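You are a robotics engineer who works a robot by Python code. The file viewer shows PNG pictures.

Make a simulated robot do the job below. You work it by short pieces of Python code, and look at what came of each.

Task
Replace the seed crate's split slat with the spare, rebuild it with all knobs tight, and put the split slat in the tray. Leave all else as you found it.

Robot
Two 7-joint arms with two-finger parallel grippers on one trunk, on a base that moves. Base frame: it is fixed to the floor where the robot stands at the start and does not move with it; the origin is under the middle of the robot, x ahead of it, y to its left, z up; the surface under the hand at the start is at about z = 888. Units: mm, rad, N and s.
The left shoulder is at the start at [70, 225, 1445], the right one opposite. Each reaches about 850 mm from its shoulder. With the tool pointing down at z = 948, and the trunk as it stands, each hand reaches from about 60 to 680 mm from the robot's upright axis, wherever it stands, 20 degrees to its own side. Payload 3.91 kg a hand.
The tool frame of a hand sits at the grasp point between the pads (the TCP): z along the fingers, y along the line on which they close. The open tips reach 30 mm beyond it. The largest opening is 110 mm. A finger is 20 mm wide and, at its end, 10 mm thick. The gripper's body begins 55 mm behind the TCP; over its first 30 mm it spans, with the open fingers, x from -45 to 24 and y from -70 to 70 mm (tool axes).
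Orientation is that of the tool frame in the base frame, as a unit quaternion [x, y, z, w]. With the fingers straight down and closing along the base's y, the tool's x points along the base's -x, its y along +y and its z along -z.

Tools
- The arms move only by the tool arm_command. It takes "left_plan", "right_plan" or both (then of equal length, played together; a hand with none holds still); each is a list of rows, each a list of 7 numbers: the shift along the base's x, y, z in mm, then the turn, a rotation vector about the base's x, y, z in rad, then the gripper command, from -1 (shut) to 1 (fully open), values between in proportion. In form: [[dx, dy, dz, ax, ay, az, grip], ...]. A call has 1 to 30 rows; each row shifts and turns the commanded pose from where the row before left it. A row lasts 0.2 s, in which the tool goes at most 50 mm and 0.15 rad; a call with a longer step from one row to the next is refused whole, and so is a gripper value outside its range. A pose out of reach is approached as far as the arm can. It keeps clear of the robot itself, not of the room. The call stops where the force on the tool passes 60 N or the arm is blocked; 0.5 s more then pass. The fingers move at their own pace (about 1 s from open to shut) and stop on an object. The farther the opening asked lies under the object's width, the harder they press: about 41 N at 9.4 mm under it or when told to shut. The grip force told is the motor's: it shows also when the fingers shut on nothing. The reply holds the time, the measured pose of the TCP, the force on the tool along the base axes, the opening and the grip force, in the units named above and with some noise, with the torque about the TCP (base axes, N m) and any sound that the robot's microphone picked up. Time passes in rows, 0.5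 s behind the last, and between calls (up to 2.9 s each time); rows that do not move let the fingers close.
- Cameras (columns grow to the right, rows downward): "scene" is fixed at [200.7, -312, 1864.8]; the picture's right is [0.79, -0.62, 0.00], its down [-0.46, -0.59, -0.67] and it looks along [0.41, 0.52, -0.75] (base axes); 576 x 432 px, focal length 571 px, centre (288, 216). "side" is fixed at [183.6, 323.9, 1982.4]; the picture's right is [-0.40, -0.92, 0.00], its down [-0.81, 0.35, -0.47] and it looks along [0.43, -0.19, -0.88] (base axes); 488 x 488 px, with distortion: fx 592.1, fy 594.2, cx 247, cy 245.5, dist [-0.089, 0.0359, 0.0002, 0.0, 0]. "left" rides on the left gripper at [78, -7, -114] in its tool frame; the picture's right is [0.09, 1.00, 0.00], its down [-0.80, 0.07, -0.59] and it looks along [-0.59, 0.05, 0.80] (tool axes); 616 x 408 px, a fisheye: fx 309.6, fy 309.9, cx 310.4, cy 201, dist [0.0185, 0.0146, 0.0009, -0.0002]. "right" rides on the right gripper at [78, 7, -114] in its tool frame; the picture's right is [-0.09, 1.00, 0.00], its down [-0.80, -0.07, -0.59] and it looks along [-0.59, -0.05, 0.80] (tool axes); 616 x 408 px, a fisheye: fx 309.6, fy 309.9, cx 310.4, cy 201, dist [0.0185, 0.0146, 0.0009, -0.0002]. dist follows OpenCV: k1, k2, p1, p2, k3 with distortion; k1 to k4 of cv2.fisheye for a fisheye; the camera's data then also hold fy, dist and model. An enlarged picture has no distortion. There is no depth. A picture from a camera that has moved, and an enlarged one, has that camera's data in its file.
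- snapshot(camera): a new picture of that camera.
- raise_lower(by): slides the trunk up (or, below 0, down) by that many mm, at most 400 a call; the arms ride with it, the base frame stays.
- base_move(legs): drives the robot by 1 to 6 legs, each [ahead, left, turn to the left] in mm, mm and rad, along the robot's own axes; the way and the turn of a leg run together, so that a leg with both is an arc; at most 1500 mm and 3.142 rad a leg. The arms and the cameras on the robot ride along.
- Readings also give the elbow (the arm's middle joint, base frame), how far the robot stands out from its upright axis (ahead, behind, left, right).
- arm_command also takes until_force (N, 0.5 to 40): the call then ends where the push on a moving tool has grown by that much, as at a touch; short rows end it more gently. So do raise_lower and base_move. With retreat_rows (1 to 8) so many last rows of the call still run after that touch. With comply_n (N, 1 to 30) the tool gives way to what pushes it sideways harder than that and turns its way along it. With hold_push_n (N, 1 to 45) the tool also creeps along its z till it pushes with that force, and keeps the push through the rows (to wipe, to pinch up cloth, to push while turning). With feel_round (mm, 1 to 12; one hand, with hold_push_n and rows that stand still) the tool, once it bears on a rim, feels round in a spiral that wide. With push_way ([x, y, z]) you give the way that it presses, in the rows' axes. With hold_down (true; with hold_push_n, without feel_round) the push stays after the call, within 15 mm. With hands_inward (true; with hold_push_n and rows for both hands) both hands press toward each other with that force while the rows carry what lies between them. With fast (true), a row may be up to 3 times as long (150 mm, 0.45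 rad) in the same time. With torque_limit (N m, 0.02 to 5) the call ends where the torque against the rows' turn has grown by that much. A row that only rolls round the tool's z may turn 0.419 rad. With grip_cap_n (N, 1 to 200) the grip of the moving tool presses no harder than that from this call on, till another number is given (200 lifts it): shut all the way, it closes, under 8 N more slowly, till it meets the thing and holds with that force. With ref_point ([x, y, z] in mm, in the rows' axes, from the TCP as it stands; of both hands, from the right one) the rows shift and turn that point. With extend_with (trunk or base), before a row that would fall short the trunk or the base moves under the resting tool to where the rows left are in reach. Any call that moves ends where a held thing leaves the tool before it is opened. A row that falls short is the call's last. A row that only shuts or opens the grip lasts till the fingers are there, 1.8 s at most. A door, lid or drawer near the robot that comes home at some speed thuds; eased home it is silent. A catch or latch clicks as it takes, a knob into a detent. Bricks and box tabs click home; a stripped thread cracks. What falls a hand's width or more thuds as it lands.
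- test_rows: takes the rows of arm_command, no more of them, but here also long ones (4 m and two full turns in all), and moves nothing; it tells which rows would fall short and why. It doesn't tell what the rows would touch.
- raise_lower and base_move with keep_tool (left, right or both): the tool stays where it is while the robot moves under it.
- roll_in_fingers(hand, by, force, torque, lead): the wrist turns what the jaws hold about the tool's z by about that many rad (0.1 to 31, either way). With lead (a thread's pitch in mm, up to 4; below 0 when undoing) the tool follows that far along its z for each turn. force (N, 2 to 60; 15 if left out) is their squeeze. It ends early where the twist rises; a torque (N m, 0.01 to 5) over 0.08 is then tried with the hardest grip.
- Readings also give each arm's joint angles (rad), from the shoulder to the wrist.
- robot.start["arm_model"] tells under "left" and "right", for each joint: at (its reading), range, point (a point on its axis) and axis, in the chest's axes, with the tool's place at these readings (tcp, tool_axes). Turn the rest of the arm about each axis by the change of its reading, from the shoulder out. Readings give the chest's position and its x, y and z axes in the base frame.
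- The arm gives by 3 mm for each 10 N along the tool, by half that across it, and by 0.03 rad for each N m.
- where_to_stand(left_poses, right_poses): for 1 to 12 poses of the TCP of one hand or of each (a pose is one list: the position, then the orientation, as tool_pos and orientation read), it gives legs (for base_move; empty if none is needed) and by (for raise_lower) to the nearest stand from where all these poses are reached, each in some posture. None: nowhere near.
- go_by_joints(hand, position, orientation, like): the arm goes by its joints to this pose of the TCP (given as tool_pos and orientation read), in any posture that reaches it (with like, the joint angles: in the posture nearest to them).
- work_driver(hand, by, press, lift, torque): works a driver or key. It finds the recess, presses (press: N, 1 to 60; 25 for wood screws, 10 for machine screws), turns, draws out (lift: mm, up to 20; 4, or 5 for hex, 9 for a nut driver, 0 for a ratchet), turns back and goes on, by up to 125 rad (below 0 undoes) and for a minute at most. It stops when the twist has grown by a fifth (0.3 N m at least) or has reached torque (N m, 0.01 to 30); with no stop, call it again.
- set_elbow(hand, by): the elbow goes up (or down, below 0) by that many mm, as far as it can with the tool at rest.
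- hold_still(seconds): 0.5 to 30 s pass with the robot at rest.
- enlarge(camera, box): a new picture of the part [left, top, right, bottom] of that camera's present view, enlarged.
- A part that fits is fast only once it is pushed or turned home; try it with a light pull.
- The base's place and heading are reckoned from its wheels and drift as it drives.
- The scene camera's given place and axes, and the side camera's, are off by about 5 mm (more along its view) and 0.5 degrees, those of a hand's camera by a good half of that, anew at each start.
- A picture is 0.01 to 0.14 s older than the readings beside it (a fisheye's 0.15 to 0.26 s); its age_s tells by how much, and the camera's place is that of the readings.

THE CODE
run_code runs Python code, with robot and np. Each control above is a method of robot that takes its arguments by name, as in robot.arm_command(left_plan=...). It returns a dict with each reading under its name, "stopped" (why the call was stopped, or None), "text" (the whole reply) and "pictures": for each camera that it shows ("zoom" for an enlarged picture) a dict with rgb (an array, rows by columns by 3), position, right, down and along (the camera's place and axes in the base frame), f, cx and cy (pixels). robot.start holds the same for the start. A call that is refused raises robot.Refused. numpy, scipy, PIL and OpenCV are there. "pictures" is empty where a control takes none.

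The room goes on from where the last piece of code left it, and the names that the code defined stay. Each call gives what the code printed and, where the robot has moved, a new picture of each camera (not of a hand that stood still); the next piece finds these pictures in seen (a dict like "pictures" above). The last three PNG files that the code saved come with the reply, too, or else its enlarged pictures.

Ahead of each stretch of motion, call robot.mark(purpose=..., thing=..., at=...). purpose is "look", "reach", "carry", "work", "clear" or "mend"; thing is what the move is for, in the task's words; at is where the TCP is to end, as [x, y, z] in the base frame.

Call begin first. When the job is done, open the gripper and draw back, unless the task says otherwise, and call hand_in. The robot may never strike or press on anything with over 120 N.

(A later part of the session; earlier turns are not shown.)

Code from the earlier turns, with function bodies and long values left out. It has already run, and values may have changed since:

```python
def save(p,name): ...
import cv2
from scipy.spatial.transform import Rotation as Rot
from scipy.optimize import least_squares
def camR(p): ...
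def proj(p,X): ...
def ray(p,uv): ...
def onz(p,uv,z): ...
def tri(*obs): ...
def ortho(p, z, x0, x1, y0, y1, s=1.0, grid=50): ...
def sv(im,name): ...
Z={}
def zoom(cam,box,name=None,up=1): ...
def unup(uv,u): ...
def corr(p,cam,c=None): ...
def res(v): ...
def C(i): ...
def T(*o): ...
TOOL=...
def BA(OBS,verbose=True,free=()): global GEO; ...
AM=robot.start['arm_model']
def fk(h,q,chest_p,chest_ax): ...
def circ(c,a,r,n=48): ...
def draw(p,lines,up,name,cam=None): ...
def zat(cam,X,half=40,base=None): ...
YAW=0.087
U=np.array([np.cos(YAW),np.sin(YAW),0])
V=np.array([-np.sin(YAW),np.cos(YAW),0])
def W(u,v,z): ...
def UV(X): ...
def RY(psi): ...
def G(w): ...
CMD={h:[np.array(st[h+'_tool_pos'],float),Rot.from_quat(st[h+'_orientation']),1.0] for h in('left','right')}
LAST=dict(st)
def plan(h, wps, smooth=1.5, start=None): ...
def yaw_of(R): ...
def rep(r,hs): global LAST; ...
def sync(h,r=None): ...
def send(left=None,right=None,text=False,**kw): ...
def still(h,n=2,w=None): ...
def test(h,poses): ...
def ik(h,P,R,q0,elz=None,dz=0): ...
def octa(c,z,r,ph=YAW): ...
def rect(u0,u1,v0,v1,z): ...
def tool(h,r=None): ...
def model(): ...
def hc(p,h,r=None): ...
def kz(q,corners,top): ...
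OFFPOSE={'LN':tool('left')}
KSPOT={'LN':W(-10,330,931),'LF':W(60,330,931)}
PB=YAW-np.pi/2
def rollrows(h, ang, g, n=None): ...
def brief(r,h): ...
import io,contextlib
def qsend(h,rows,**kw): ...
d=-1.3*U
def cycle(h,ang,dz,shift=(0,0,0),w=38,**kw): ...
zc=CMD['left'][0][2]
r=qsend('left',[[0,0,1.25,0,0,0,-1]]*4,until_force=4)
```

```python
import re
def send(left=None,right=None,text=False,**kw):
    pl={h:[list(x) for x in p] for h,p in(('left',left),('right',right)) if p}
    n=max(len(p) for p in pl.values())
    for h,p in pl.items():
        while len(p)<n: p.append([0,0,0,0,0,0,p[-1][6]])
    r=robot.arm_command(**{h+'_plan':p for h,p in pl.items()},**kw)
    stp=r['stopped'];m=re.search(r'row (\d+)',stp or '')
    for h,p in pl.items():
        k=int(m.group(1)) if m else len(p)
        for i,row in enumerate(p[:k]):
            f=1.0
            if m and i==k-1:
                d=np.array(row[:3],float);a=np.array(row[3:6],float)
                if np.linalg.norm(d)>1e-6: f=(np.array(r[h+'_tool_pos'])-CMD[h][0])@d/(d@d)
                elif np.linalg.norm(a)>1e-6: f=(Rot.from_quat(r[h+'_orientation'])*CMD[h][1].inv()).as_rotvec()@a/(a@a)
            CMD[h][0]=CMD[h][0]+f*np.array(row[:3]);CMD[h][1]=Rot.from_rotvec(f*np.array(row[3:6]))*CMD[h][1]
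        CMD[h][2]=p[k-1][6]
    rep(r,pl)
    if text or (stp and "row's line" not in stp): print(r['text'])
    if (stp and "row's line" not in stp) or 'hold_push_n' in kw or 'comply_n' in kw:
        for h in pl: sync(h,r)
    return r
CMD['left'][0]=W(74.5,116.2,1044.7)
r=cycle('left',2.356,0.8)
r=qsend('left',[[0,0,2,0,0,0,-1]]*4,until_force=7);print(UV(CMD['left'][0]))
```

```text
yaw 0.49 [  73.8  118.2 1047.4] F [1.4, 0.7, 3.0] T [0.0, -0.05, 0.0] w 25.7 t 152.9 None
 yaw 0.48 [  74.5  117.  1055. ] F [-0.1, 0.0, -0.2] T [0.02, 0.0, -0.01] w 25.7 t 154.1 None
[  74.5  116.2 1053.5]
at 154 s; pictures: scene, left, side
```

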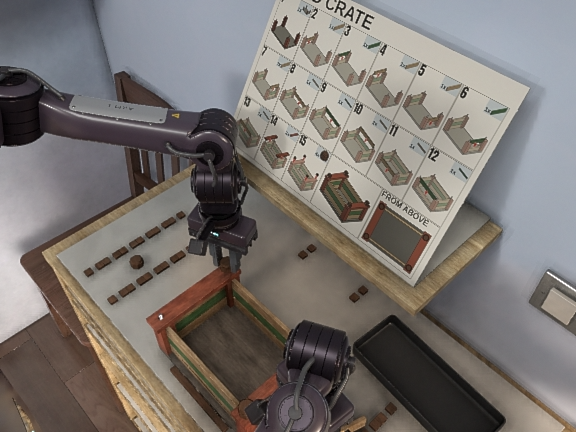

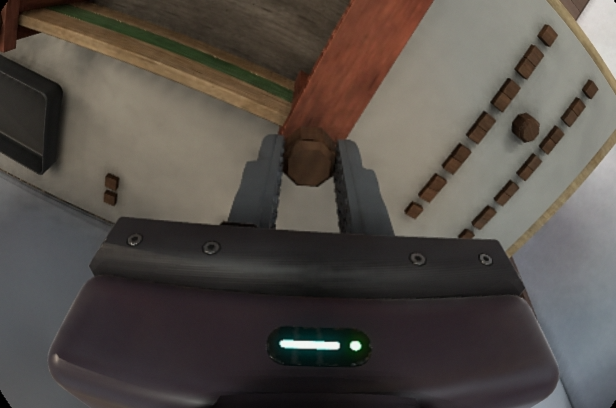

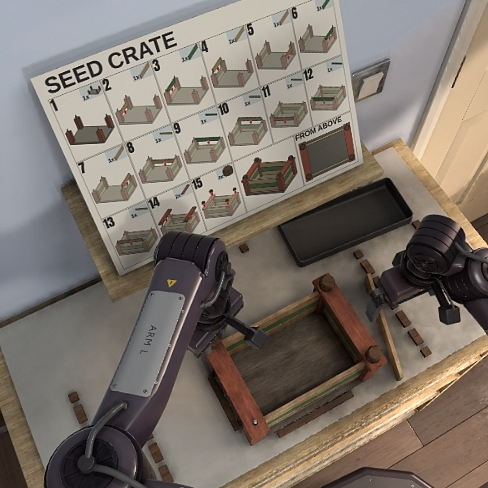

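```python
X=W(-75,115,1010)
pa=zat('scene',X,25);pb=zat('side',X,30)
sv(cv2.resize(pa['rgb'],None,fx=1.6,fy=1.6,interpolation=cv2.INTER_CUBIC),'a.png');sv(cv2.resize(pb['rgb'],None,fx=1.6,fy=1.6,interpolation=cv2.INTER_CUBIC),'b.png')
for z in(1007,1012,1017,1022): print(z,((proj(pa,W(-75,115,z))+.5)*1.6).round(0),((proj(pb,W(-75,115,z))+.5)*1.6).round(0))
```

```text
1007 [[468. 357.]] [[390. 390.]]
1012 [[461. 336.]] [[390. 382.]]
1017 [[455. 315.]] [[391. 373.]]
1022 [[448. 293.]] [[391. 365.]]
at 154 s; pictures: a.png, b.png
```

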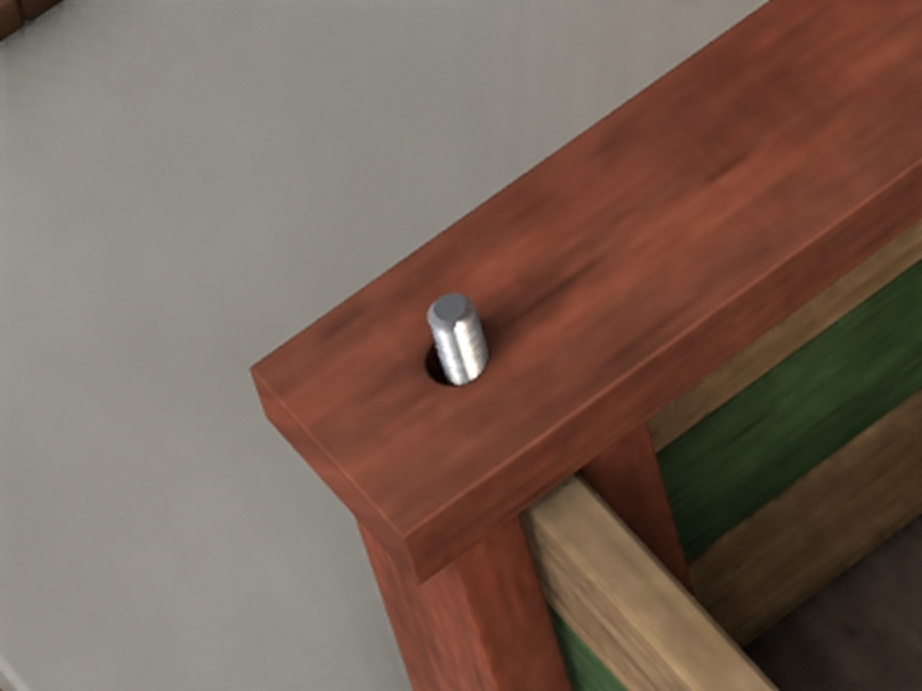

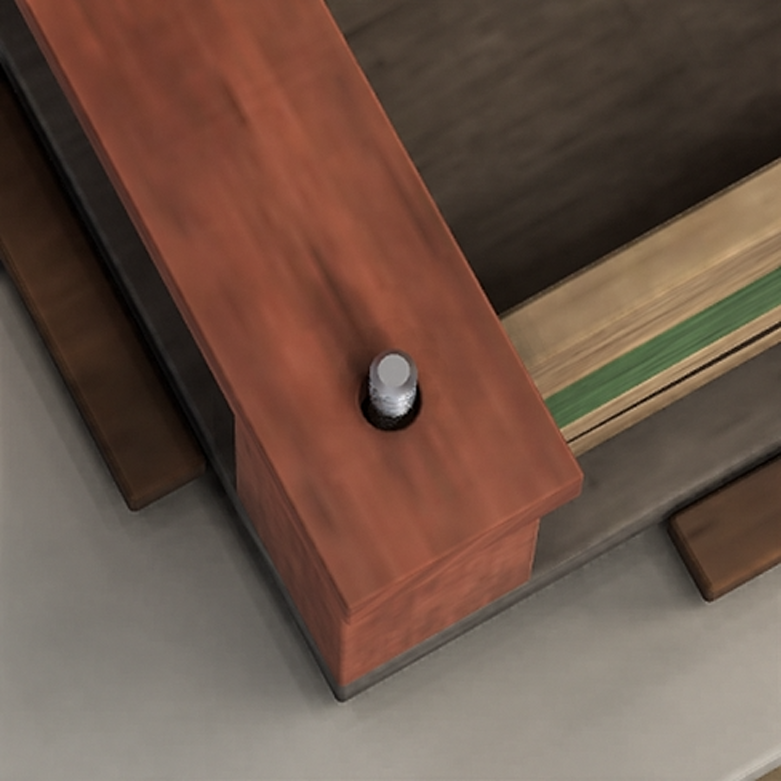

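```python
print(tri((pa,unup((451,307),1.6)),(pb,unup((393,370),1.6))))
OFFPOSE['LF']=tool('left')
robot.mark(purpose='carry',thing='far left knob',at=KSPOT['LF'].tolist())
p0=CMD['left'][0]
r=send(left=plan('left',[(p0+[0,0,14],None,0,14),(W(60,200,1062),0.25,0,40),(W(55,330,985),YAW,0,40),(W(55,330,940),YAW,0,25)]))
r=send(left=[[0,0,-2,0,0,0,-1]]*9,until_force=3)
```

```text
(array([ 356.2,  231.3, 1019.1]), [0.0, 0.0])
left pos [465.9 458.2 940.2] uv [ 53.8 331.3 940.2] err [-1.3  1.2  0.2] yaw 0.084 rerr [ 0.004  0.002 -0.003] F [0.5, 0.1, -1.0] T [-0.01, 0.0, -0.01] w 25.7 41.0 q [1.129, 1.016, -1.744, 1.145, -0.977, 0.002, 1.808] elb [224.3, 469.1, 1365.7]
clock 156.6 stopped None
left pos [466.8 458.  934. ] uv [ 54.7 331.  934. ] err [-0.4  1.   0. ] yaw 0.084 rerr [ 0.004  0.002 -0.003] F [0.4, -0.8, 0.7] T [0.02, -0.06, -0.03] w 25.7 40.2 q [1.114, 1.004, -1.742, 1.129, -0.965, 0.002, 1.805] elb [227.6, 468.5, 1362.6]
clock 158.3 stopped stopped in row 6 (left hand): the force on the tool changed by as much as was asked; the commanded pose now lies on the row's line, as far along as the tool got
at 158 s; pictures: scene, left, side
```

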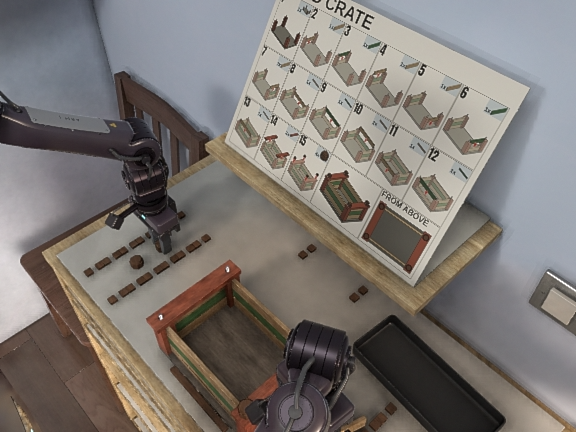

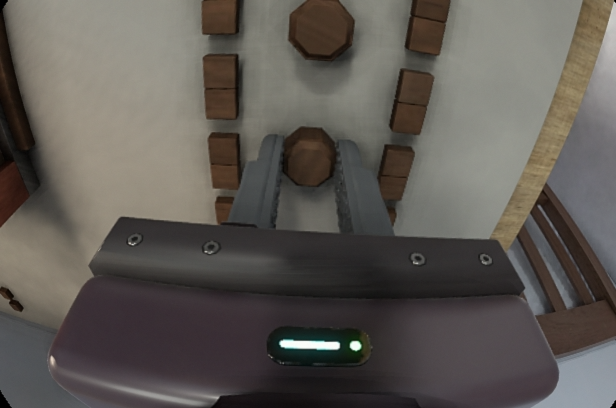

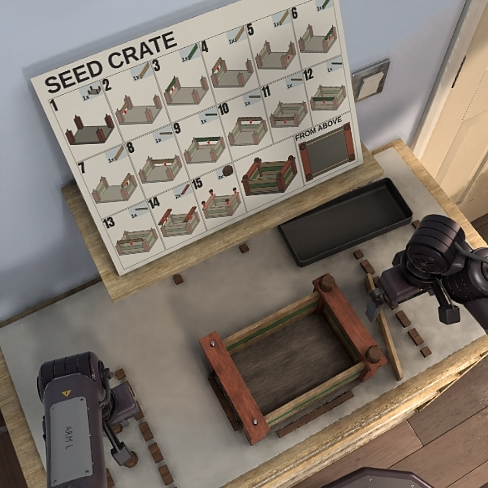

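```python
KSPOT['LF']=np.array(LAST['left_tool_pos'])
robot.mark(purpose='clear',thing='far left knob',at=(KSPOT['LF']+[0,0,30]).tolist())
r=qsend('left',still('left',1,40))
robot.mark(purpose='reach',thing='left rail',at=W(0,115,1029.5).tolist())
p0=CMD['left'][0]
r=send(left=plan('left',[(p0+[0,0,45],None,40,25),(W(20,225,1056),YAW,50,42),(W(0,115,1056),YAW,52,35),(W(0,115,1029.5),YAW,52,11)])+still('left',2))
p=hc(zoom('left',[200,0,420,220]),'left');draw(p,model(),1.4,'a.png');
```

```text
yaw 0.08 [ 54.1 330.4 935.9] F [-0.4, -1.1, 0.2] T [0.01, 0.01, -0.04] w 39.7 t 159.0 None
left pos [ 430.1  239.6 1029.1] uv [  -0.9  116.6 1029.1] err [-1.   1.5 -0.4] yaw 0.084 rerr [-0.    -0.    -0.003] F [0.4, -0.5, 0.2] T [0.02, 0.01, 0.03] w 39.7 0.0 q [1.253, 0.925, -1.66, 1.78, -1.269, -0.26, 2.48] elb [255.5, 452.2, 1381.7]
clock 163.4 stopped None
at 163 s; pictures: scene, left, side, a.png
```

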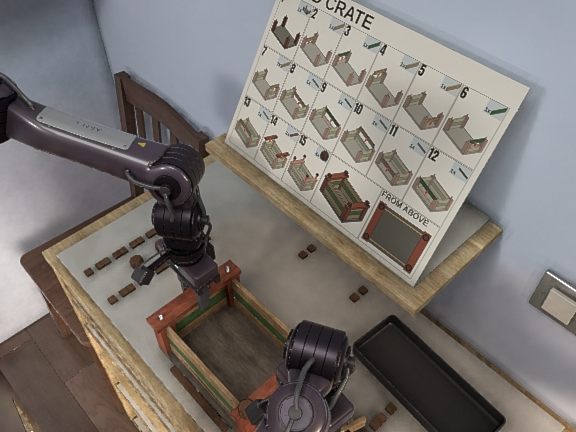

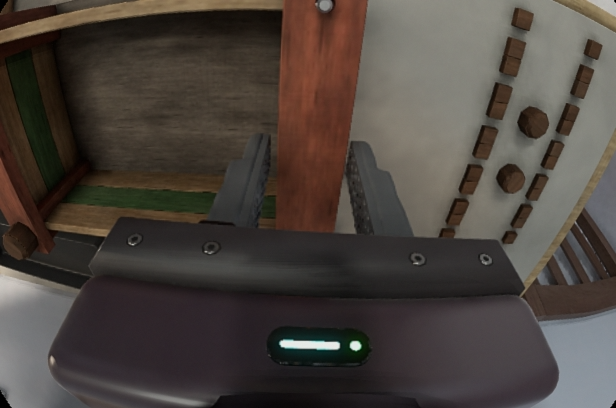

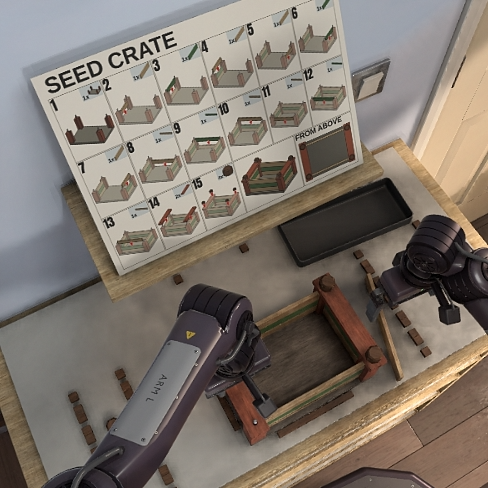

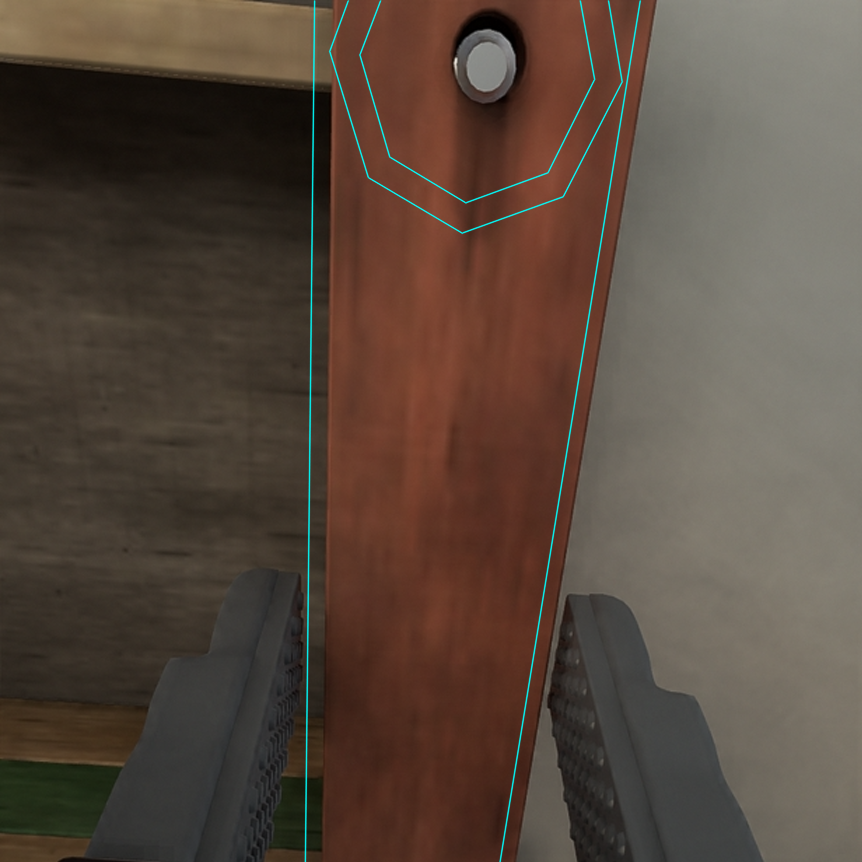

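```python
p0=zoom('left',[200,0,420,220]);P,R=tool('left')
print(R.inv().apply(p0['position']-P),(Rot.from_matrix(camR(p0)@R.as_matrix())).as_rotvec(),Rot.from_matrix(camR(Z['l3'])@TOOL['l3'][1].as_matrix()).as_rotvec())
for q in(hc(p0,'left'),corr(p0,'left')):
    print('stud',UV(onz(q,unup((487,67),1.4),1019.1)),'edges',[UV(onz(q,unup(t,1.4),1007)) for t in((332,100),(324,800),(641,100),(527,800))])
J,A,t,TA=fk('left',LAST['left_joint angles'],np.array(LAST['chest position']),LAST['chest axes']);print(t-P)
def plan(h,wps,smooth=1.5,start=None):
    p,R,g=start or CMD[h];ts=[0];Ps=[p];Rs=[R];Gs=[g]
    for w in wps:
        p2=Ps[-1] if w[0] is None else np.array(w[0],float)
        R2=Rs[-1] if w[1] is None else (w[1] if isinstance(w[1],Rot) else RY(w[1]))
        g2=Gs[-1] if w[2] is None else G(w[2]);v=w[3] if len(w)>3 else 40
        t=max(np.linalg.norm(p2-Ps[-1])/v,(R2*Rs[-1].inv()).magnitude()/0.14,0.5)
        ts.append(ts[-1]+t);Ps.append(p2);Rs.append(R2);Gs.append(g2)
    ts=np.array(ts);n=int(np.ceil(ts[-1]+smooth-1e-6));ts=ts*(n-smooth)/ts[-1]
    from scipy.spatial.transform import Slerp
    sl=Slerp(ts,Rot.concatenate(Rs));Ps=np.array(Ps);rows=[];pp,Rp=p,R
    for k in range(1,n+1):
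        tt=np.clip(np.linspace(k-smooth,k,15),0,ts[-1])
        q=np.array([np.interp(tt,ts,Ps[:,j]).mean() for j in range(3)]);Rq=sl(tt).mean()
        if k==n: q,Rq=Ps[-1],Rs[-1]
        seg=int(np.clip(np.searchsorted(ts,k-1+1e-6),1,len(ts)-1))   # the opening changes as one step when its leg begins
        rows.append([*(q-pp),*(Rq*Rp.inv()).as_rotvec(),Gs[seg]]);pp,Rp=q,Rq
    return [[float(x) for x in r] for r in rows]
```

```text
[  78.18445875   -6.05891164 -114.8       ] [ 0.51409853  0.47097491 -1.42754727] [ 0.51433961  0.47124047 -1.42641393]
stud [ -75.   116.2 1019.1] edges [array([ -70.5,  100.1, 1007. ]), array([  26.2,  101.1, 1007. ]), array([ -73.4,  133.9, 1007. ]), array([  23.3,  134.9, 1007. ])]
stud [ -75.3  116.  1019.1] edges [array([ -70.8,   99.8, 1007. ]), array([  26.7,  100.7, 1007. ]), array([ -73.6,  133.9, 1007. ]), array([  23.8,  134.8, 1007. ])]
[-3.32070532 -1.82492826  2.68799486]
at 163 s; pictures: 105_zoom.png
```

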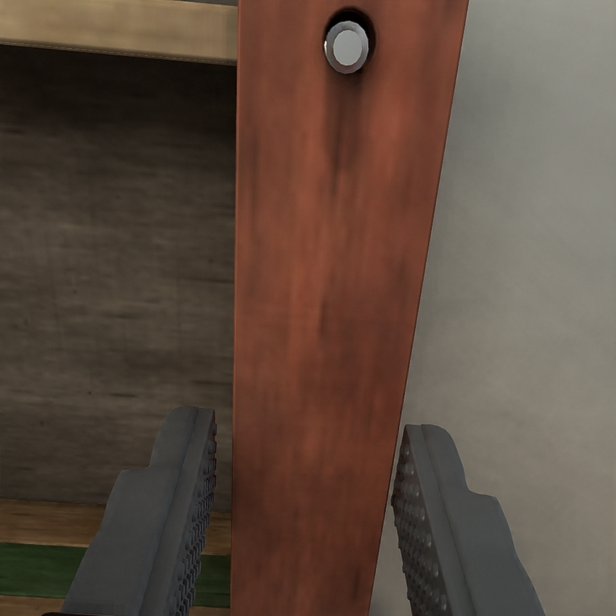

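```python
d=1.6*V
r=send(left=[[d[0],d[1],0,0,0,0,G(40)],[0,0,0,0,0,0,-1]]+still('left',1,0))
RAILPOSE={'L':tool('left')}
RP_L0=hc(zoom('left',[200,0,420,220],'a',1.4),'left')
robot.mark(purpose='carry',thing='left rail',at=W(0,212,930).tolist())
r=send(left=[[0,0,4,0,0,0,-1]]*7,until_force=8)
RP_L1=hc(zoom('left',[200,0,420,220],'b',1.4),'left')
```

```text
left pos [ 430.1  240.1 1030.4] uv [  -0.8  117.1 1030.4] err [-0.9  0.4  0.9] yaw 0.084 rerr [-0.002  0.002 -0.003] F [0.5, -1.2, 0.4] T [0.03, -0.01, 0.0] w 32.9 41.5 q [1.253, 0.929, -1.66, 1.778, -1.269, -0.257, 2.475] elb [255.9, 451.5, 1382.3]
clock 164.5 stopped None
left pos [ 430.1  241.6 1057.1] uv [  -0.7  118.6 1057.1] err [-0.9  1.9 -0.4] yaw 0.084 rerr [-0.    -0.    -0.003] F [-0.5, -0.8, 0.1] T [0.05, -0.02, -0.03] w 32.9 41.4 q [1.326, 0.948, -1.663, 1.834, -1.323, -0.215, 2.522] elb [254.1, 457.0, 1396.3]
clock 166.3 stopped None
at 166 s; pictures: scene, left, side, a.png, b.png
```

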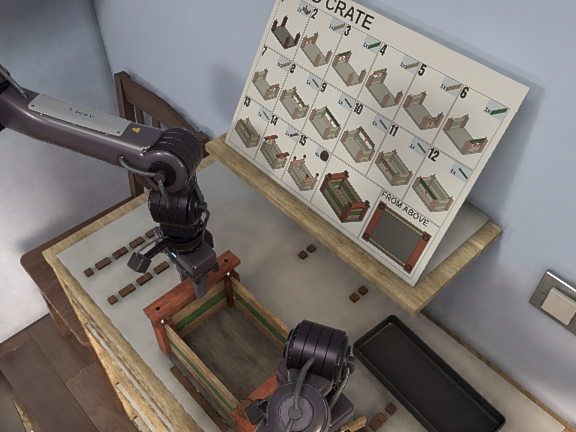

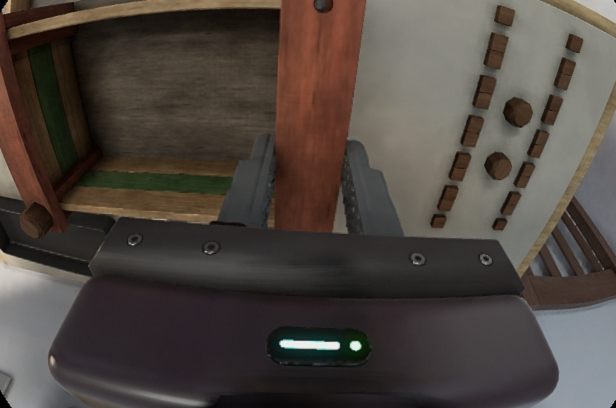

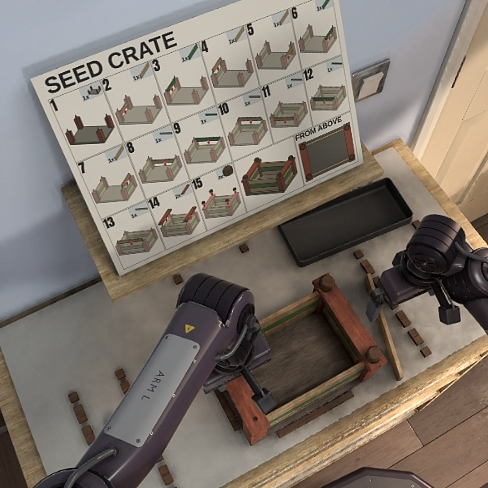

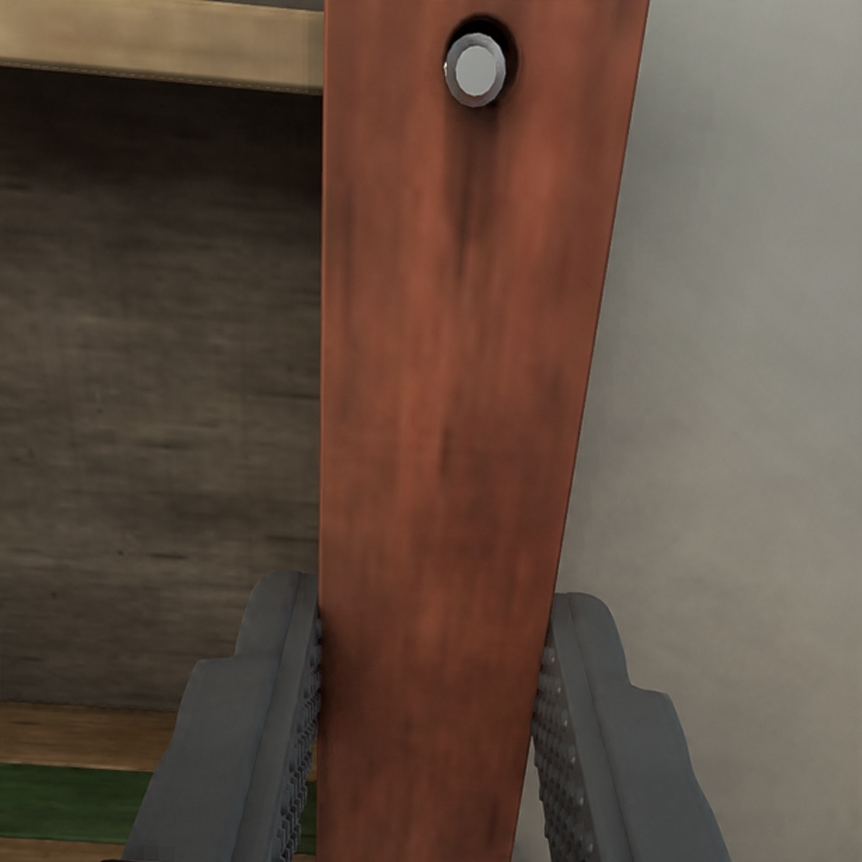

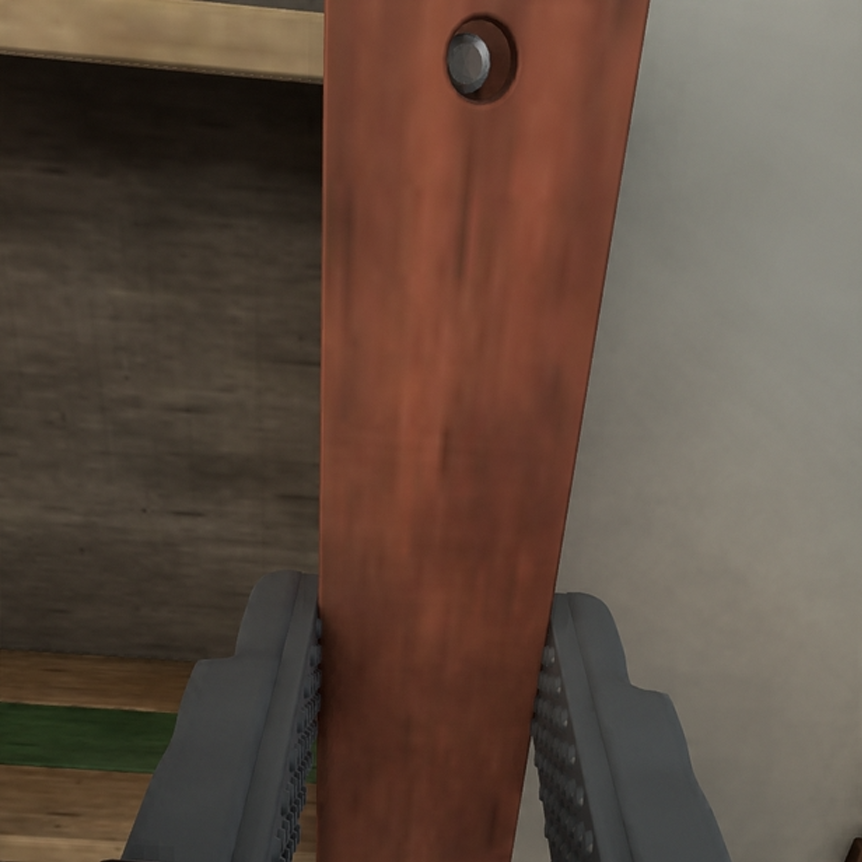

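```python
p0=CMD['left'][0]
r=send(left=plan('left',[(W(0,150,1063),None,0,30),(W(0,214,1045),None,0,35),(W(0,214,938),None,0,35)]))
r=send(left=[[0,0,-2,0,0,0,-1]]*9,until_force=3)
```

```text
left pos [421.6 336.6 939.1] uv [ -0.9 214.  939.1] err [-0.9 -0.1  1.1] yaw 0.084 rerr [-0.    -0.    -0.003] F [0.3, 0.1, -0.8] T [-0.01, 0.0, 0.03] w 32.9 41.5 q [1.112, 1.028, -1.761, 1.548, -0.976, -0.22, 2.131] elb [219.1, 471.1, 1364.0]
clock 168.4 stopped None
left pos [421.4 336.5 929.7] uv [ -1.1 213.9 929.7] err [-1.1 -0.2  0. ] yaw 0.084 rerr [-0.    -0.    -0.003] F [-0.2, -0.4, 1.7] T [0.0, -0.24, -0.04] w 32.9 40.8 q [1.094, 1.011, -1.761, 1.522, -0.956, -0.22, 2.121] elb [222.0, 469.5, 1360.5]
clock 170.1 stopped stopped in row 6 (left hand): the force on the tool changed by as much as was asked; the commanded pose now lies on the row's line, as far along as the tool got
at 170 s; pictures: scene, left, side
```

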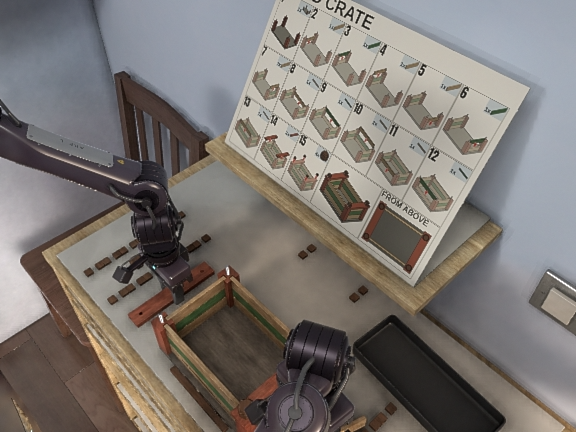

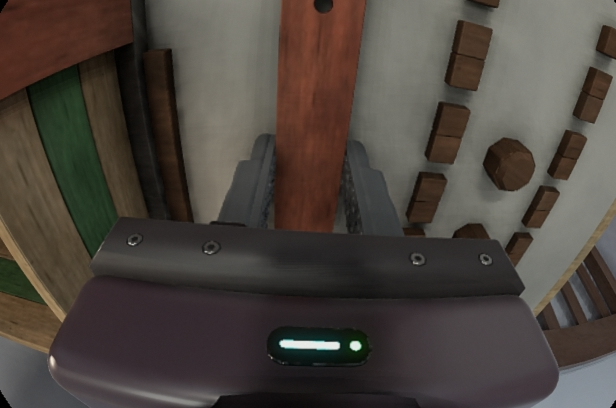

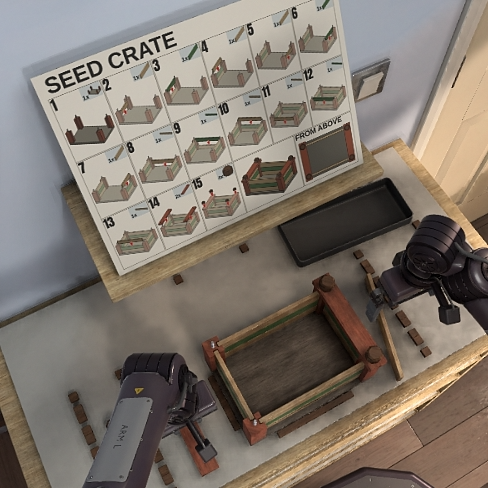

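```python
RAILSPOT={'L':(CMD['left'][0].copy(),tool('left'))}
robot.mark(purpose='clear',thing='left rail',at=W(-45,215,1075).tolist())
r=qsend('left',still('left',1,50))
p0=CMD['left'][0]
r=send(left=plan('left',[(p0+[0,0,55],None,50,30),(W(-45,215,1075),PB,30,35)]))
qc=np.array(LAST['right_joint angles']);cp=np.array(LAST['chest position']);ca=LAST['chest axes']
def jpath(h,q0,q1):
    for s in np.linspace(0,1,11):
        J,A,t,TA=fk(h,q0+(q1-q0)*s,cp,ca);print('%.1f'%s,t.round(0),'tip',(t+30*TA[:,2]).round(0),'z',TA[:,2].round(2),'j6',J[5].round(0),'cam',(t+TA@[88,7,-124]).round(0),'elb',J[3].round(0))
for P,psi in((W(-75,-115,1075),YAW+0.393),(W(-75,-150,1110),YAW+0.393)):
    q1,J,e=ik('right',P,RY(psi),np.array([1.4,0.3,-1.8,1.7,-1.3,-0.2,2.5]),1400);print(q1.round(2),e)
    jpath('right',qc,q1)
```

```text
yaw 0.08 [ -2.1 214.1 930.7] F [0.6, -0.4, 0.6] T [0.04, 0.03, -0.01] w 49.7 t 171.4 None
left pos [ 376.7  333.9 1077.5] uv [ -45.9  215.2 1077.5] err [-0.9  0.1  2.5] yaw -1.493 rerr [-0.003 -0.006 -0.009] F [-0.7, 0.8, 0.0] T [0.01, 0.0, 0.0] w 29.7 0.0 q [1.398, 1.319, -1.731, 2.018, -1.285, -0.182, 0.754] elb [163.4, 510.2, 1424.3]
clock 174.8 stopped None
[ 1.44  0.24 -1.77  1.76 -1.36 -0.17  2.6 ] 2.6644988902799487e-06
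0.0 [ 433.  -80. 1060.] tip [ 433.  -80. 1030.] z [ 0.  0. -1.] j6 [ 432.  -80. 1250.] cam [ 345.  -73. 1183.] elb [ 105. -178. 1147.]
0.1 [ 486.  -19. 1113.] tip [ 495.  -17. 1084.] z [ 0.3   0.06 -0.95] j6 [ 430.  -30. 1294.] cam [ 365.  -23. 1205.] elb [ 145. -187. 1153.]
0.2 [ 511.   48. 1166.] tip [ 526.   53. 1141.] z [ 0.5   0.18 -0.84] j6 [ 415.   13. 1327.] cam [ 373.   24. 1226.] elb [ 183. -195. 1165.]
0.3 [ 508.  112. 1208.] tip [ 526.  122. 1186.] z [ 0.6   0.33 -0.72] j6 [ 394.   49. 1346.] cam [ 367.   66. 1240.] elb [ 219. -204. 1182.]
0.4 [ 483.  167. 1229.] tip [ 501.  181. 1210.] z [ 0.6   0.48 -0.64] j6 [ 370.   75. 1351.] cam [ 349.   96. 1245.] elb [ 252. -213. 1203.]
0.5 [ 447.  202. 1226.] tip [ 463.  220. 1207.] z [ 0.51  0.59 -0.62] j6 [ 350.   90. 1344.] cam [ 326.  111. 1238.] elb [ 282. -222. 1229.]
0.6 [ 411.  213. 1201.] tip [ 423.  232. 1181.] z [ 0.39  0.63 -0.67] j6 [ 337.   93. 1328.] cam [ 305.  107. 1224.] elb [ 307. -232. 1258.]
0.7 [ 384.  196. 1162.] tip [ 392.  213. 1139.] z [ 0.27  0.58 -0.77] j6 [ 333.   86. 1308.] cam [ 290.   85. 1207.] elb [ 329. -243. 1291.]
0.8 [ 370.  151. 1121.] tip [ 375.  165. 1095.] z [ 0.16  0.44 -0.88] j6 [ 340.   67. 1289.] cam [ 284.   50. 1195.] elb [ 345. -253. 1326.]
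0.9 [ 369.   85. 1089.] tip [ 371.   92. 1060.] z [ 0.08  0.24 -0.97] j6 [ 355.   39. 1273.] cam [ 286.    9. 1192.] elb [ 356. -265. 1362.]
1.0 [ 376.    2. 1075.] tip [ 376.    2. 1045.] z [ 0. -0. -1.] j6 [ 377.    2. 1265.] cam [ 295.  -32. 1199.] elb [ 363. -276. 1400.]
[ 1.45  0.38 -1.67  1.87 -1.47 -0.15  2.58] 0.8010604198532162
0.0 [ 433.  -80. 1060.] tip [ 433.  -80. 1030.] z [ 0.  0. -1.] j6 [ 432.  -80. 1250.] cam [ 345.  -73. 1183.] elb [ 105. -178. 1147.]
0.1 [ 489.  -28. 1115.] tip [ 498.  -26. 1086.] z [ 0.31  0.05 -0.95] j6 [ 431.  -37. 1295.] cam [ 367.  -31. 1206.] elb [ 145. -191. 1153.]
0.2 [ 517.   32. 1170.] tip [ 533.   36. 1145.] z [ 0.53  0.16 -0.83] j6 [ 417.    1. 1329.] cam [ 377.   10. 1227.] elb [ 184. -204. 1165.]
0.3 [ 517.   90. 1214.] tip [ 536.  100. 1193.] z [ 0.63  0.31 -0.71] j6 [ 397.   30. 1349.] cam [ 375.   45. 1242.] elb [ 220. -217. 1182.]
0.4 [ 496.  139. 1237.] tip [ 515.  153. 1219.] z [ 0.63  0.47 -0.62] j6 [ 377.   51. 1356.] cam [ 361.   70. 1248.] elb [ 253. -230. 1204.]
0.5 [ 463.  171. 1236.] tip [ 480.  188. 1218.] z [ 0.55  0.58 -0.61] j6 [ 360.   61. 1352.] cam [ 341.   80. 1245.] elb [ 283. -244. 1231.]
0.6 [ 430.  178. 1215.] tip [ 443.  197. 1195.] z [ 0.43  0.62 -0.66] j6 [ 349.   61. 1340.] cam [ 322.   73. 1234.] elb [ 307. -257. 1261.]
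0.7 [ 404.  159. 1180.] tip [ 413.  176. 1157.] z [ 0.3   0.57 -0.77] j6 [ 346.   51. 1326.] cam [ 307.   49. 1223.] elb [ 327. -272. 1295.]
0.8 [ 388.  113. 1145.] tip [ 393.  126. 1118.] z [ 0.19  0.43 -0.88] j6 [ 352.   31. 1312.] cam [ 299.   13. 1217.] elb [ 342. -286. 1331.]
0.9 [ 381.   47. 1119.] tip [ 384.   54. 1090.] z [ 0.09  0.23 -0.97] j6 [ 363.    2. 1302.] cam [ 296.  -28. 1220.] elb [ 351. -301. 1368.]
1.0 [ 379.  -32. 1110.] tip [ 379.  -32. 1080.] z [ 0.  0. -1.] j6 [ 380.  -33. 1300.] cam [ 298.  -67. 1233.] elb [ 353. -316. 1405.]
at 175 s; pictures: scene, left, side
```

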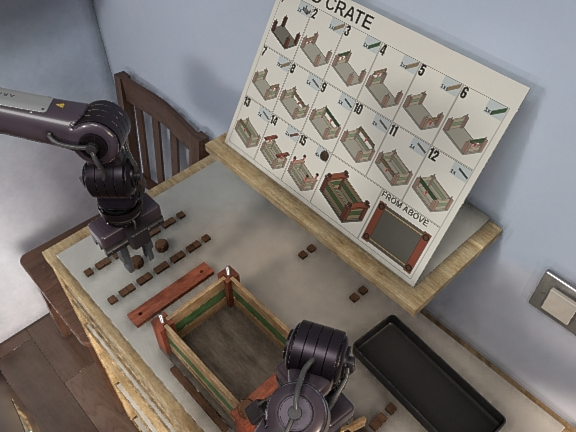

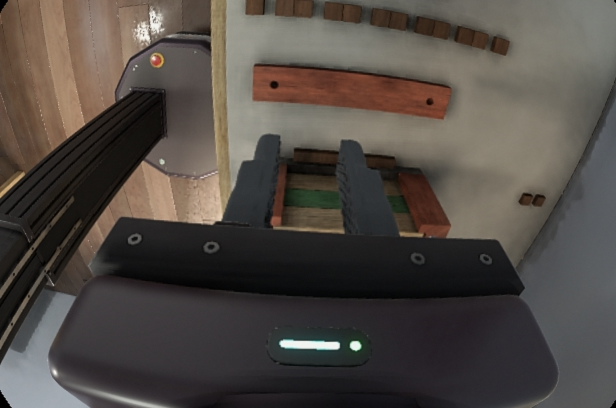

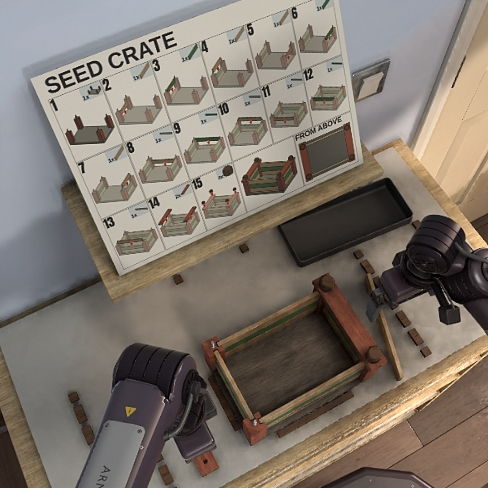

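```python
def selfmotion(h,P,R,q0,q3s):
    q=q0.copy()
    for q3 in q3s:
        def f(x):
            qq=np.r_[x[:2],q3,x[2:]];J,A,t,TA=fk(h,qq,cp,ca)
            return list(t-P)+list(200*(Rot.from_matrix(TA)*R.inv()).as_rotvec())
        s=least_squares(f,np.r_[q[:2],q[3:]]);q=np.r_[s.x[:2],q3,s.x[2:]];J,A,t,TA=fk(h,q,cp,ca)
        print(q.round(2),J[3].round(0),round(np.linalg.norm(s.fun),1))
selfmotion('right',np.array([435,-80,1060]),RY(0),qc,np.arange(-0.25,-1.9,-0.2));print()
selfmotion('right',W(-40,-280,940),RY(0),qc,np.arange(-0.25,-1.9,-0.2))
a=YAW-1.9635
test('right',[(W(-75,-115,1070),a),(W(-75,-115,1040),a),(W(-75,-115,1040),a-0.4),(W(-75,-115,1045),a+1.96),(W(-75,-115,1072),a+1.96),(W(-60,-280,1060),a+1.2),(W(-60,-280,928),a+.4)])
test('right',[(W(75,-115,1064),a),(W(75,-115,1040),a),(W(75,-115,1045),a+1.96),(W(75,-115,1070),a+1.96),(W(0,-115,1060),YAW),(W(0,-115,1028),YAW),(W(0,-115,1060),YAW),(W(0,-330,1060),YAW),(W(0,-330,928),YAW)])
```

```text
[ 0.06 -0.13 -0.25  1.82 -0.32 -1.93  0.56] [ 108. -180. 1147.] 0.0
[ 0.11  0.02 -0.45  1.82  0.19 -1.92  0.26] [ 121. -221. 1146.] 0.0
[ 0.22  0.14 -0.65  1.79  0.68 -1.97 -0.01] [ 150. -254. 1154.] 0.0
[ 0.36  0.23 -0.85  1.73  1.08 -2.05 -0.24] [ 187. -279. 1170.] 0.0
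[ 0.52  0.3  -1.05  1.67  1.38 -2.17 -0.38] [ 222. -296. 1193.] 0.0
[ 0.67  0.35 -1.25  1.62  1.6  -2.31 -0.45] [ 254. -309. 1220.] 0.0
[ 0.82  0.37 -1.45  1.57  1.77 -2.45 -0.48] [ 281. -315. 1249.] 0.0
[ 0.97  0.37 -1.65  1.53  1.92 -2.6  -0.48] [ 305. -315. 1279.] 0.0
[ 1.11  0.35 -1.85  1.49  2.05 -2.75 -0.46] [ 326. -308. 1309.] 0.0

[-0.05  0.02 -0.25  1.65  0.31 -1.6  -0.06] [  74. -225. 1141.] 0.0
[ 0.16 -0.01 -0.45  1.42  1.54 -1.63 -1.1 ] [ 135. -213. 1149.] 2.2
[ 0.31  0.09 -0.65  1.25  2.   -1.85 -1.4 ] [ 176. -238. 1161.] 0.0
[ 0.38  0.19 -0.85  1.24  2.03 -2.02 -1.28] [ 191. -267. 1170.] 0.0
[ 0.46  0.27 -1.05  1.22  2.08 -2.19 -1.19] [ 210. -288. 1184.] 0.0
[ 0.56  0.33 -1.25  1.19  2.14 -2.35 -1.11] [ 229. -303. 1200.] 0.0
[ 0.66  0.36 -1.45  1.17  2.2  -2.5  -1.03] [ 249. -311. 1217.] 0.0
[ 0.77  0.37 -1.65  1.14  2.27 -2.64 -0.95] [ 268. -314. 1234.] 0.0
[ 0.87  0.36 -1.85  1.11  2.34 -2.78 -0.86] [ 286. -311. 1252.] 0.0
right every row is in reach
right right hand would fall short: row 1, 2, 3, 4, 5, 6, 7, 8, 9 (row 1: the arm would meet the robot's body; short by 7.0 mm and 0.105 rad; another posture of the arm reaches the last pose; with extend_with the robot looks for a place from which the rows are in reach)
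at 175 s; pictures: scene, side
```

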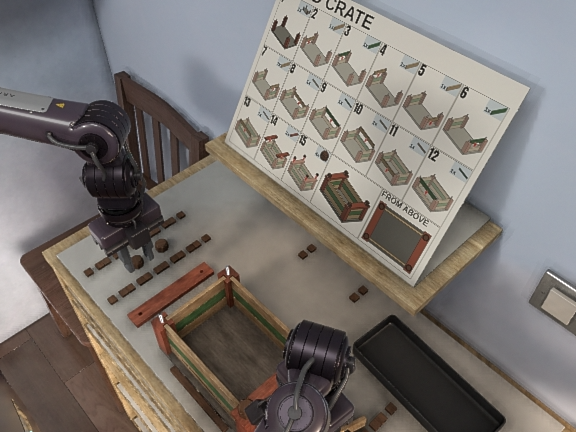

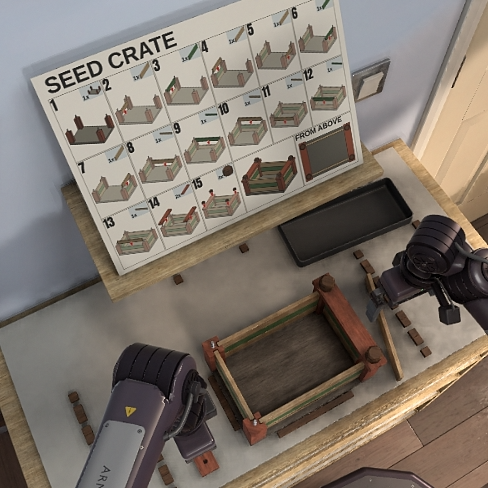

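```python
rg=np.array(AM['right']['range'])
PSR=YAW+0.393
Pend=W(-75,-115,1078)
q1,J,e=ik('right',Pend,RY(PSR),np.array([1.4,0.3,-1.8,1.7,-1.3,-0.2,2.5]),1395);print(q1.round(2),e)
Pst=np.array(LAST['right_tool_pos'])
def cost(qm):
    r=[]
    for a,b,o in((qc,qm,0),(qm,q1,.5)):
        for s in np.linspace(0.125,1,8):
            J,A,t,TA=fk('right',a+(b-a)*s,cp,ca);f=o+s/2
            ref=Pst+(Pend-Pst)*f+[0,0,25*np.sin(np.pi*f)]
            r+=list((t-ref)*[1,0.7,1]);r.append(5*max(0,1070-t[2]) if f>0.1 else 0)
            r.append(3*max(0,J[3][1]+175))
            r+=list(60*TA[:2,2])
    return r
s=least_squares(cost,(qc+q1)/2,bounds=(rg[:,0]+0.06,rg[:,1]-0.06));qm=s.x;print(qm.round(2))
jpath('right',qc,qm);jpath('right',qm,q1)
```

```text
[ 1.42  0.24 -1.74  1.76 -1.39 -0.18  2.6 ] 3.0428129258812947e-06
[ 0.31  0.42 -0.89  2.05 -1.41 -1.77 -1.99]
0.0 [ 433.  -80. 1060.] tip [ 433.  -80. 1030.] z [ 0.  0. -1.] j6 [ 432.  -80. 1250.] cam [ 345.  -73. 1183.] elb [ 105. -178. 1147.]
0.1 [ 440.  -78. 1070.] tip [ 443.  -80. 1041.] z [ 0.09 -0.07 -0.99] j6 [ 422.  -65. 1259.] cam [ 345.  -98. 1188.] elb [ 112. -193. 1146.]
0.2 [ 444.  -74. 1080.] tip [ 450.  -78. 1050.] z [ 0.18 -0.13 -0.98] j6 [ 410.  -51. 1265.] cam [ 358. -120. 1196.] elb [ 119. -209. 1146.]
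0.3 [ 446.  -71. 1087.] tip [ 454.  -76. 1059.] z [ 0.27 -0.17 -0.95] j6 [ 395.  -39. 1267.] cam [ 378. -131. 1209.] elb [ 126. -224. 1147.]
0.4 [ 445.  -68. 1092.] tip [ 456.  -74. 1065.] z [ 0.35 -0.2  -0.91] j6 [ 378.  -30. 1266.] cam [ 401. -129. 1224.] elb [ 133. -240. 1149.]
0.5 [ 442.  -65. 1095.] tip [ 455.  -71. 1069.] z [ 0.43 -0.22 -0.88] j6 [ 361.  -24. 1262.] cam [ 420. -113. 1238.] elb [ 140. -255. 1151.]
0.6 [ 437.  -63. 1096.] tip [ 452.  -70. 1071.] z [ 0.5  -0.22 -0.84] j6 [ 343.  -21. 1255.] cam [ 432.  -86. 1246.] elb [ 146. -271. 1155.]
0.7 [ 430.  -64. 1094.] tip [ 447.  -70. 1070.] z [ 0.56 -0.22 -0.8 ] j6 [ 325.  -22. 1247.] cam [ 431.  -52. 1246.] elb [ 152. -286. 1159.]
0.8 [ 422.  -66. 1091.] tip [ 440.  -72. 1068.] z [ 0.6  -0.21 -0.77] j6 [ 307.  -27. 1237.] cam [ 417.  -18. 1235.] elb [ 157. -301. 1165.]
0.9 [ 412.  -71. 1086.] tip [ 431.  -77. 1063.] z [ 0.64 -0.19 -0.74] j6 [ 290.  -35. 1227.] cam [ 391.    9. 1213.] elb [ 162. -316. 1171.]
1.0 [ 401.  -79. 1079.] tip [ 421.  -84. 1057.] z [ 0.67 -0.17 -0.72] j6 [ 274.  -46. 1216.] cam [ 355.   22. 1183.] elb [ 167. -331. 1178.]
0.0 [ 401.  -79. 1079.] tip [ 421.  -84. 1057.] z [ 0.67 -0.17 -0.72] j6 [ 274.  -46. 1216.] cam [ 355.   22. 1183.] elb [ 167. -331. 1178.]
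0.1 [ 404.  -42. 1078.] tip [ 423.  -43. 1055.] z [ 0.64 -0.05 -0.77] j6 [ 282.  -33. 1223.] cam [ 376.   24. 1212.] elb [ 195. -325. 1188.]
0.2 [ 402.  -10. 1077.] tip [ 419.   -8. 1053.] z [ 0.59  0.06 -0.8 ] j6 [ 289.  -21. 1229.] cam [ 394.   13. 1227.] elb [ 222. -320. 1201.]
0.3 [ 397.   15. 1076.] tip [ 412.   19. 1051.] z [ 0.53  0.14 -0.84] j6 [ 296.  -11. 1235.] cam [ 406.   -3. 1227.] elb [ 248. -314. 1217.]
0.4 [ 390.   34. 1074.] tip [ 403.   39. 1048.] z [ 0.45  0.19 -0.87] j6 [ 303.   -3. 1240.] cam [ 409.  -22. 1215.] elb [ 272. -309. 1236.]
0.5 [ 383.   44. 1072.] tip [ 394.   51. 1045.] z [ 0.37  0.22 -0.9 ] j6 [ 311.    3. 1243.] cam [ 401.  -40. 1197.] elb [ 294. -303. 1258.]
0.6 [ 376.   48. 1070.] tip [ 385.   54. 1042.] z [ 0.29  0.21 -0.93] j6 [ 321.    8. 1247.] cam [ 383.  -55. 1182.] elb [ 313. -298. 1282.]
0.7 [ 372.   45. 1068.] tip [ 378.   50. 1040.] z [ 0.21  0.18 -0.96] j6 [ 332.   10. 1251.] cam [ 357.  -65. 1173.] elb [ 330. -293. 1308.]
0.8 [ 371.   35. 1069.] tip [ 375.   39. 1039.] z [ 0.14  0.14 -0.98] j6 [ 345.    9. 1255.] cam [ 329.  -65. 1175.] elb [ 343. -287. 1335.]
0.9 [ 372.   21. 1072.] tip [ 374.   23. 1042.] z [ 0.07  0.07 -1.  ] j6 [ 360.    7. 1261.] cam [ 306.  -54. 1186.] elb [ 354. -283. 1365.]
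1.0 [ 376.    2. 1078.] tip [ 376.    2. 1048.] z [ 0. -0. -1.] j6 [ 377.    2. 1268.] cam [ 295.  -32. 1202.] elb [ 362. -278. 1395.]
at 175 s; pictures: none, as the robot has not moved
```

```python
Pend=W(-75,-115,1085)
q1,J,e=ik('right',Pend,RY(PSR),np.array([1.4,0.3,-1.8,1.7,-1.3,-0.2,2.5]),1400);print(q1.round(2),e)
def cost(x):
    qm=np.r_[x,1.3];r=[]
    for a,b,o in((qc,qm,0),(qm,q1,.5)):
        for s in np.linspace(0.125,1,8):
            J,A,t,TA=fk('right',a+(b-a)*s,cp,ca);f=o+s/2
            ref=Pst+(Pend-Pst)*f+[0,0,35*np.sin(np.pi*f)]
            r+=list((t-ref)*[1,0.7,1]);r.append(6*max(0,1088-t[2]) if f>0.2 else 0)
            r.append(3*max(0,J[3][1]+175))
            r+=list(90*TA[:2,2])
    return r
s=least_squares(cost,((qc+q1)/2)[:6],bounds=(rg[:6,0]+0.08,rg[:6,1]-0.08));qm=np.r_[s.x,1.3];print(qm.round(2))
jpath('right',qc,qm);jpath('right',qm,q1)
```

```text
[ 1.44  0.25 -1.74  1.77 -1.4  -0.16  2.61] 3.2490357881971892e-06
[ 0.25  0.45 -0.71  2.12 -1.39 -1.53  1.3 ]
0.0 [ 433.  -80. 1060.] tip [ 433.  -80. 1030.] z [ 0.  0. -1.] j6 [ 432.  -80. 1250.] cam [ 345.  -73. 1183.] elb [ 105. -178. 1147.]
0.1 [ 444.  -82. 1070.] tip [ 447.  -84. 1040.] z [ 0.11 -0.05 -0.99] j6 [ 423.  -72. 1259.] cam [ 343.  -75. 1184.] elb [ 111. -195. 1146.]
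0.2 [ 452.  -82. 1080.] tip [ 458.  -85. 1051.] z [ 0.21 -0.09 -0.97] j6 [ 412.  -65. 1265.] cam [ 340.  -77. 1183.] elb [ 116. -212. 1145.]
0.3 [ 457.  -80. 1089.] tip [ 466.  -84. 1060.] z [ 0.3  -0.11 -0.95] j6 [ 399.  -58. 1269.] cam [ 336.  -80. 1181.] elb [ 122. -229. 1146.]
0.4 [ 458.  -77. 1096.] tip [ 470.  -81. 1068.] z [ 0.39 -0.12 -0.91] j6 [ 385.  -54. 1269.] cam [ 331.  -84. 1178.] elb [ 127. -245. 1148.]
0.5 [ 457.  -74. 1100.] tip [ 470.  -78. 1074.] z [ 0.45 -0.12 -0.88] j6 [ 370.  -52. 1268.] cam [ 325.  -89. 1175.] elb [ 132. -262. 1150.]
0.6 [ 452.  -72. 1102.] tip [ 467.  -75. 1077.] z [ 0.51 -0.11 -0.85] j6 [ 355.  -52. 1265.] cam [ 318.  -96. 1171.] elb [ 137. -279. 1154.]
0.7 [ 444.  -71. 1102.] tip [ 460.  -73. 1077.] z [ 0.55 -0.09 -0.83] j6 [ 339.  -54. 1260.] cam [ 310. -105. 1166.] elb [ 141. -295. 1159.]
0.8 [ 433.  -71. 1099.] tip [ 450.  -73. 1075.] z [ 0.58 -0.06 -0.81] j6 [ 324.  -59. 1254.] cam [ 302. -116. 1162.] elb [ 145. -312. 1164.]
0.9 [ 420.  -75. 1094.] tip [ 438.  -77. 1070.] z [ 0.59 -0.04 -0.81] j6 [ 308.  -67. 1247.] cam [ 293. -129. 1157.] elb [ 149. -328. 1171.]
1.0 [ 406.  -82. 1087.] tip [ 423.  -83. 1063.] z [ 0.59 -0.03 -0.81] j6 [ 294.  -77. 1241.] cam [ 283. -144. 1154.] elb [ 152. -344. 1179.]
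0.0 [ 406.  -82. 1087.] tip [ 423.  -83. 1063.] z [ 0.59 -0.03 -0.81] j6 [ 294.  -77. 1241.] cam [ 283. -144. 1154.] elb [ 152. -344. 1179.]
0.1 [ 406.  -39. 1091.] tip [ 423.  -37. 1067.] z [ 0.56  0.1  -0.82] j6 [ 300.  -58. 1248.] cam [ 288. -113. 1153.] elb [ 183. -337. 1187.]
0.2 [ 401.   -3. 1095.] tip [ 416.    3. 1070.] z [ 0.51  0.2  -0.84] j6 [ 305.  -41. 1254.] cam [ 289.  -87. 1155.] elb [ 212. -330. 1199.]
0.3 [ 393.   26. 1097.] tip [ 406.   34. 1071.] z [ 0.44  0.27 -0.86] j6 [ 310.  -26. 1259.] cam [ 287.  -65. 1159.] elb [ 240. -323. 1215.]
0.4 [ 383.   47. 1097.] tip [ 394.   56. 1070.] z [ 0.36  0.31 -0.88] j6 [ 314.  -13. 1263.] cam [ 284.  -48. 1163.] elb [ 266. -316. 1233.]
0.5 [ 373.   59. 1094.] tip [ 382.   68. 1067.] z [ 0.29  0.32 -0.9 ] j6 [ 319.   -3. 1266.] cam [ 280.  -37. 1168.] elb [ 290. -309. 1255.]
0.6 [ 366.   62. 1090.] tip [ 372.   71. 1062.] z [ 0.21  0.3  -0.93] j6 [ 326.    4. 1267.] cam [ 278.  -30. 1174.] elb [ 311. -303. 1280.]
0.7 [ 362.   57. 1086.] tip [ 366.   64. 1057.] z [ 0.14  0.25 -0.96] j6 [ 334.    9. 1268.] cam [ 277.  -27. 1181.] elb [ 329. -296. 1307.]
0.8 [ 362.   44. 1083.] tip [ 364.   50. 1053.] z [ 0.09  0.18 -0.98] j6 [ 345.   10. 1269.] cam [ 280.  -28. 1189.] elb [ 343. -290. 1337.]
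0.9 [ 367.   26. 1082.] tip [ 368.   29. 1052.] z [ 0.04  0.09 -0.99] j6 [ 359.    8. 1271.] cam [ 285.  -29. 1198.] elb [ 355. -284. 1368.]
1.0 [ 376.    2. 1085.] tip [ 376.    2. 1055.] z [ 0. -0. -1.] j6 [ 377.    2. 1275.] cam [ 295.  -32. 1209.] elb [ 362. -278. 1400.]
at 175 s; pictures: none, as the robot has not moved
```

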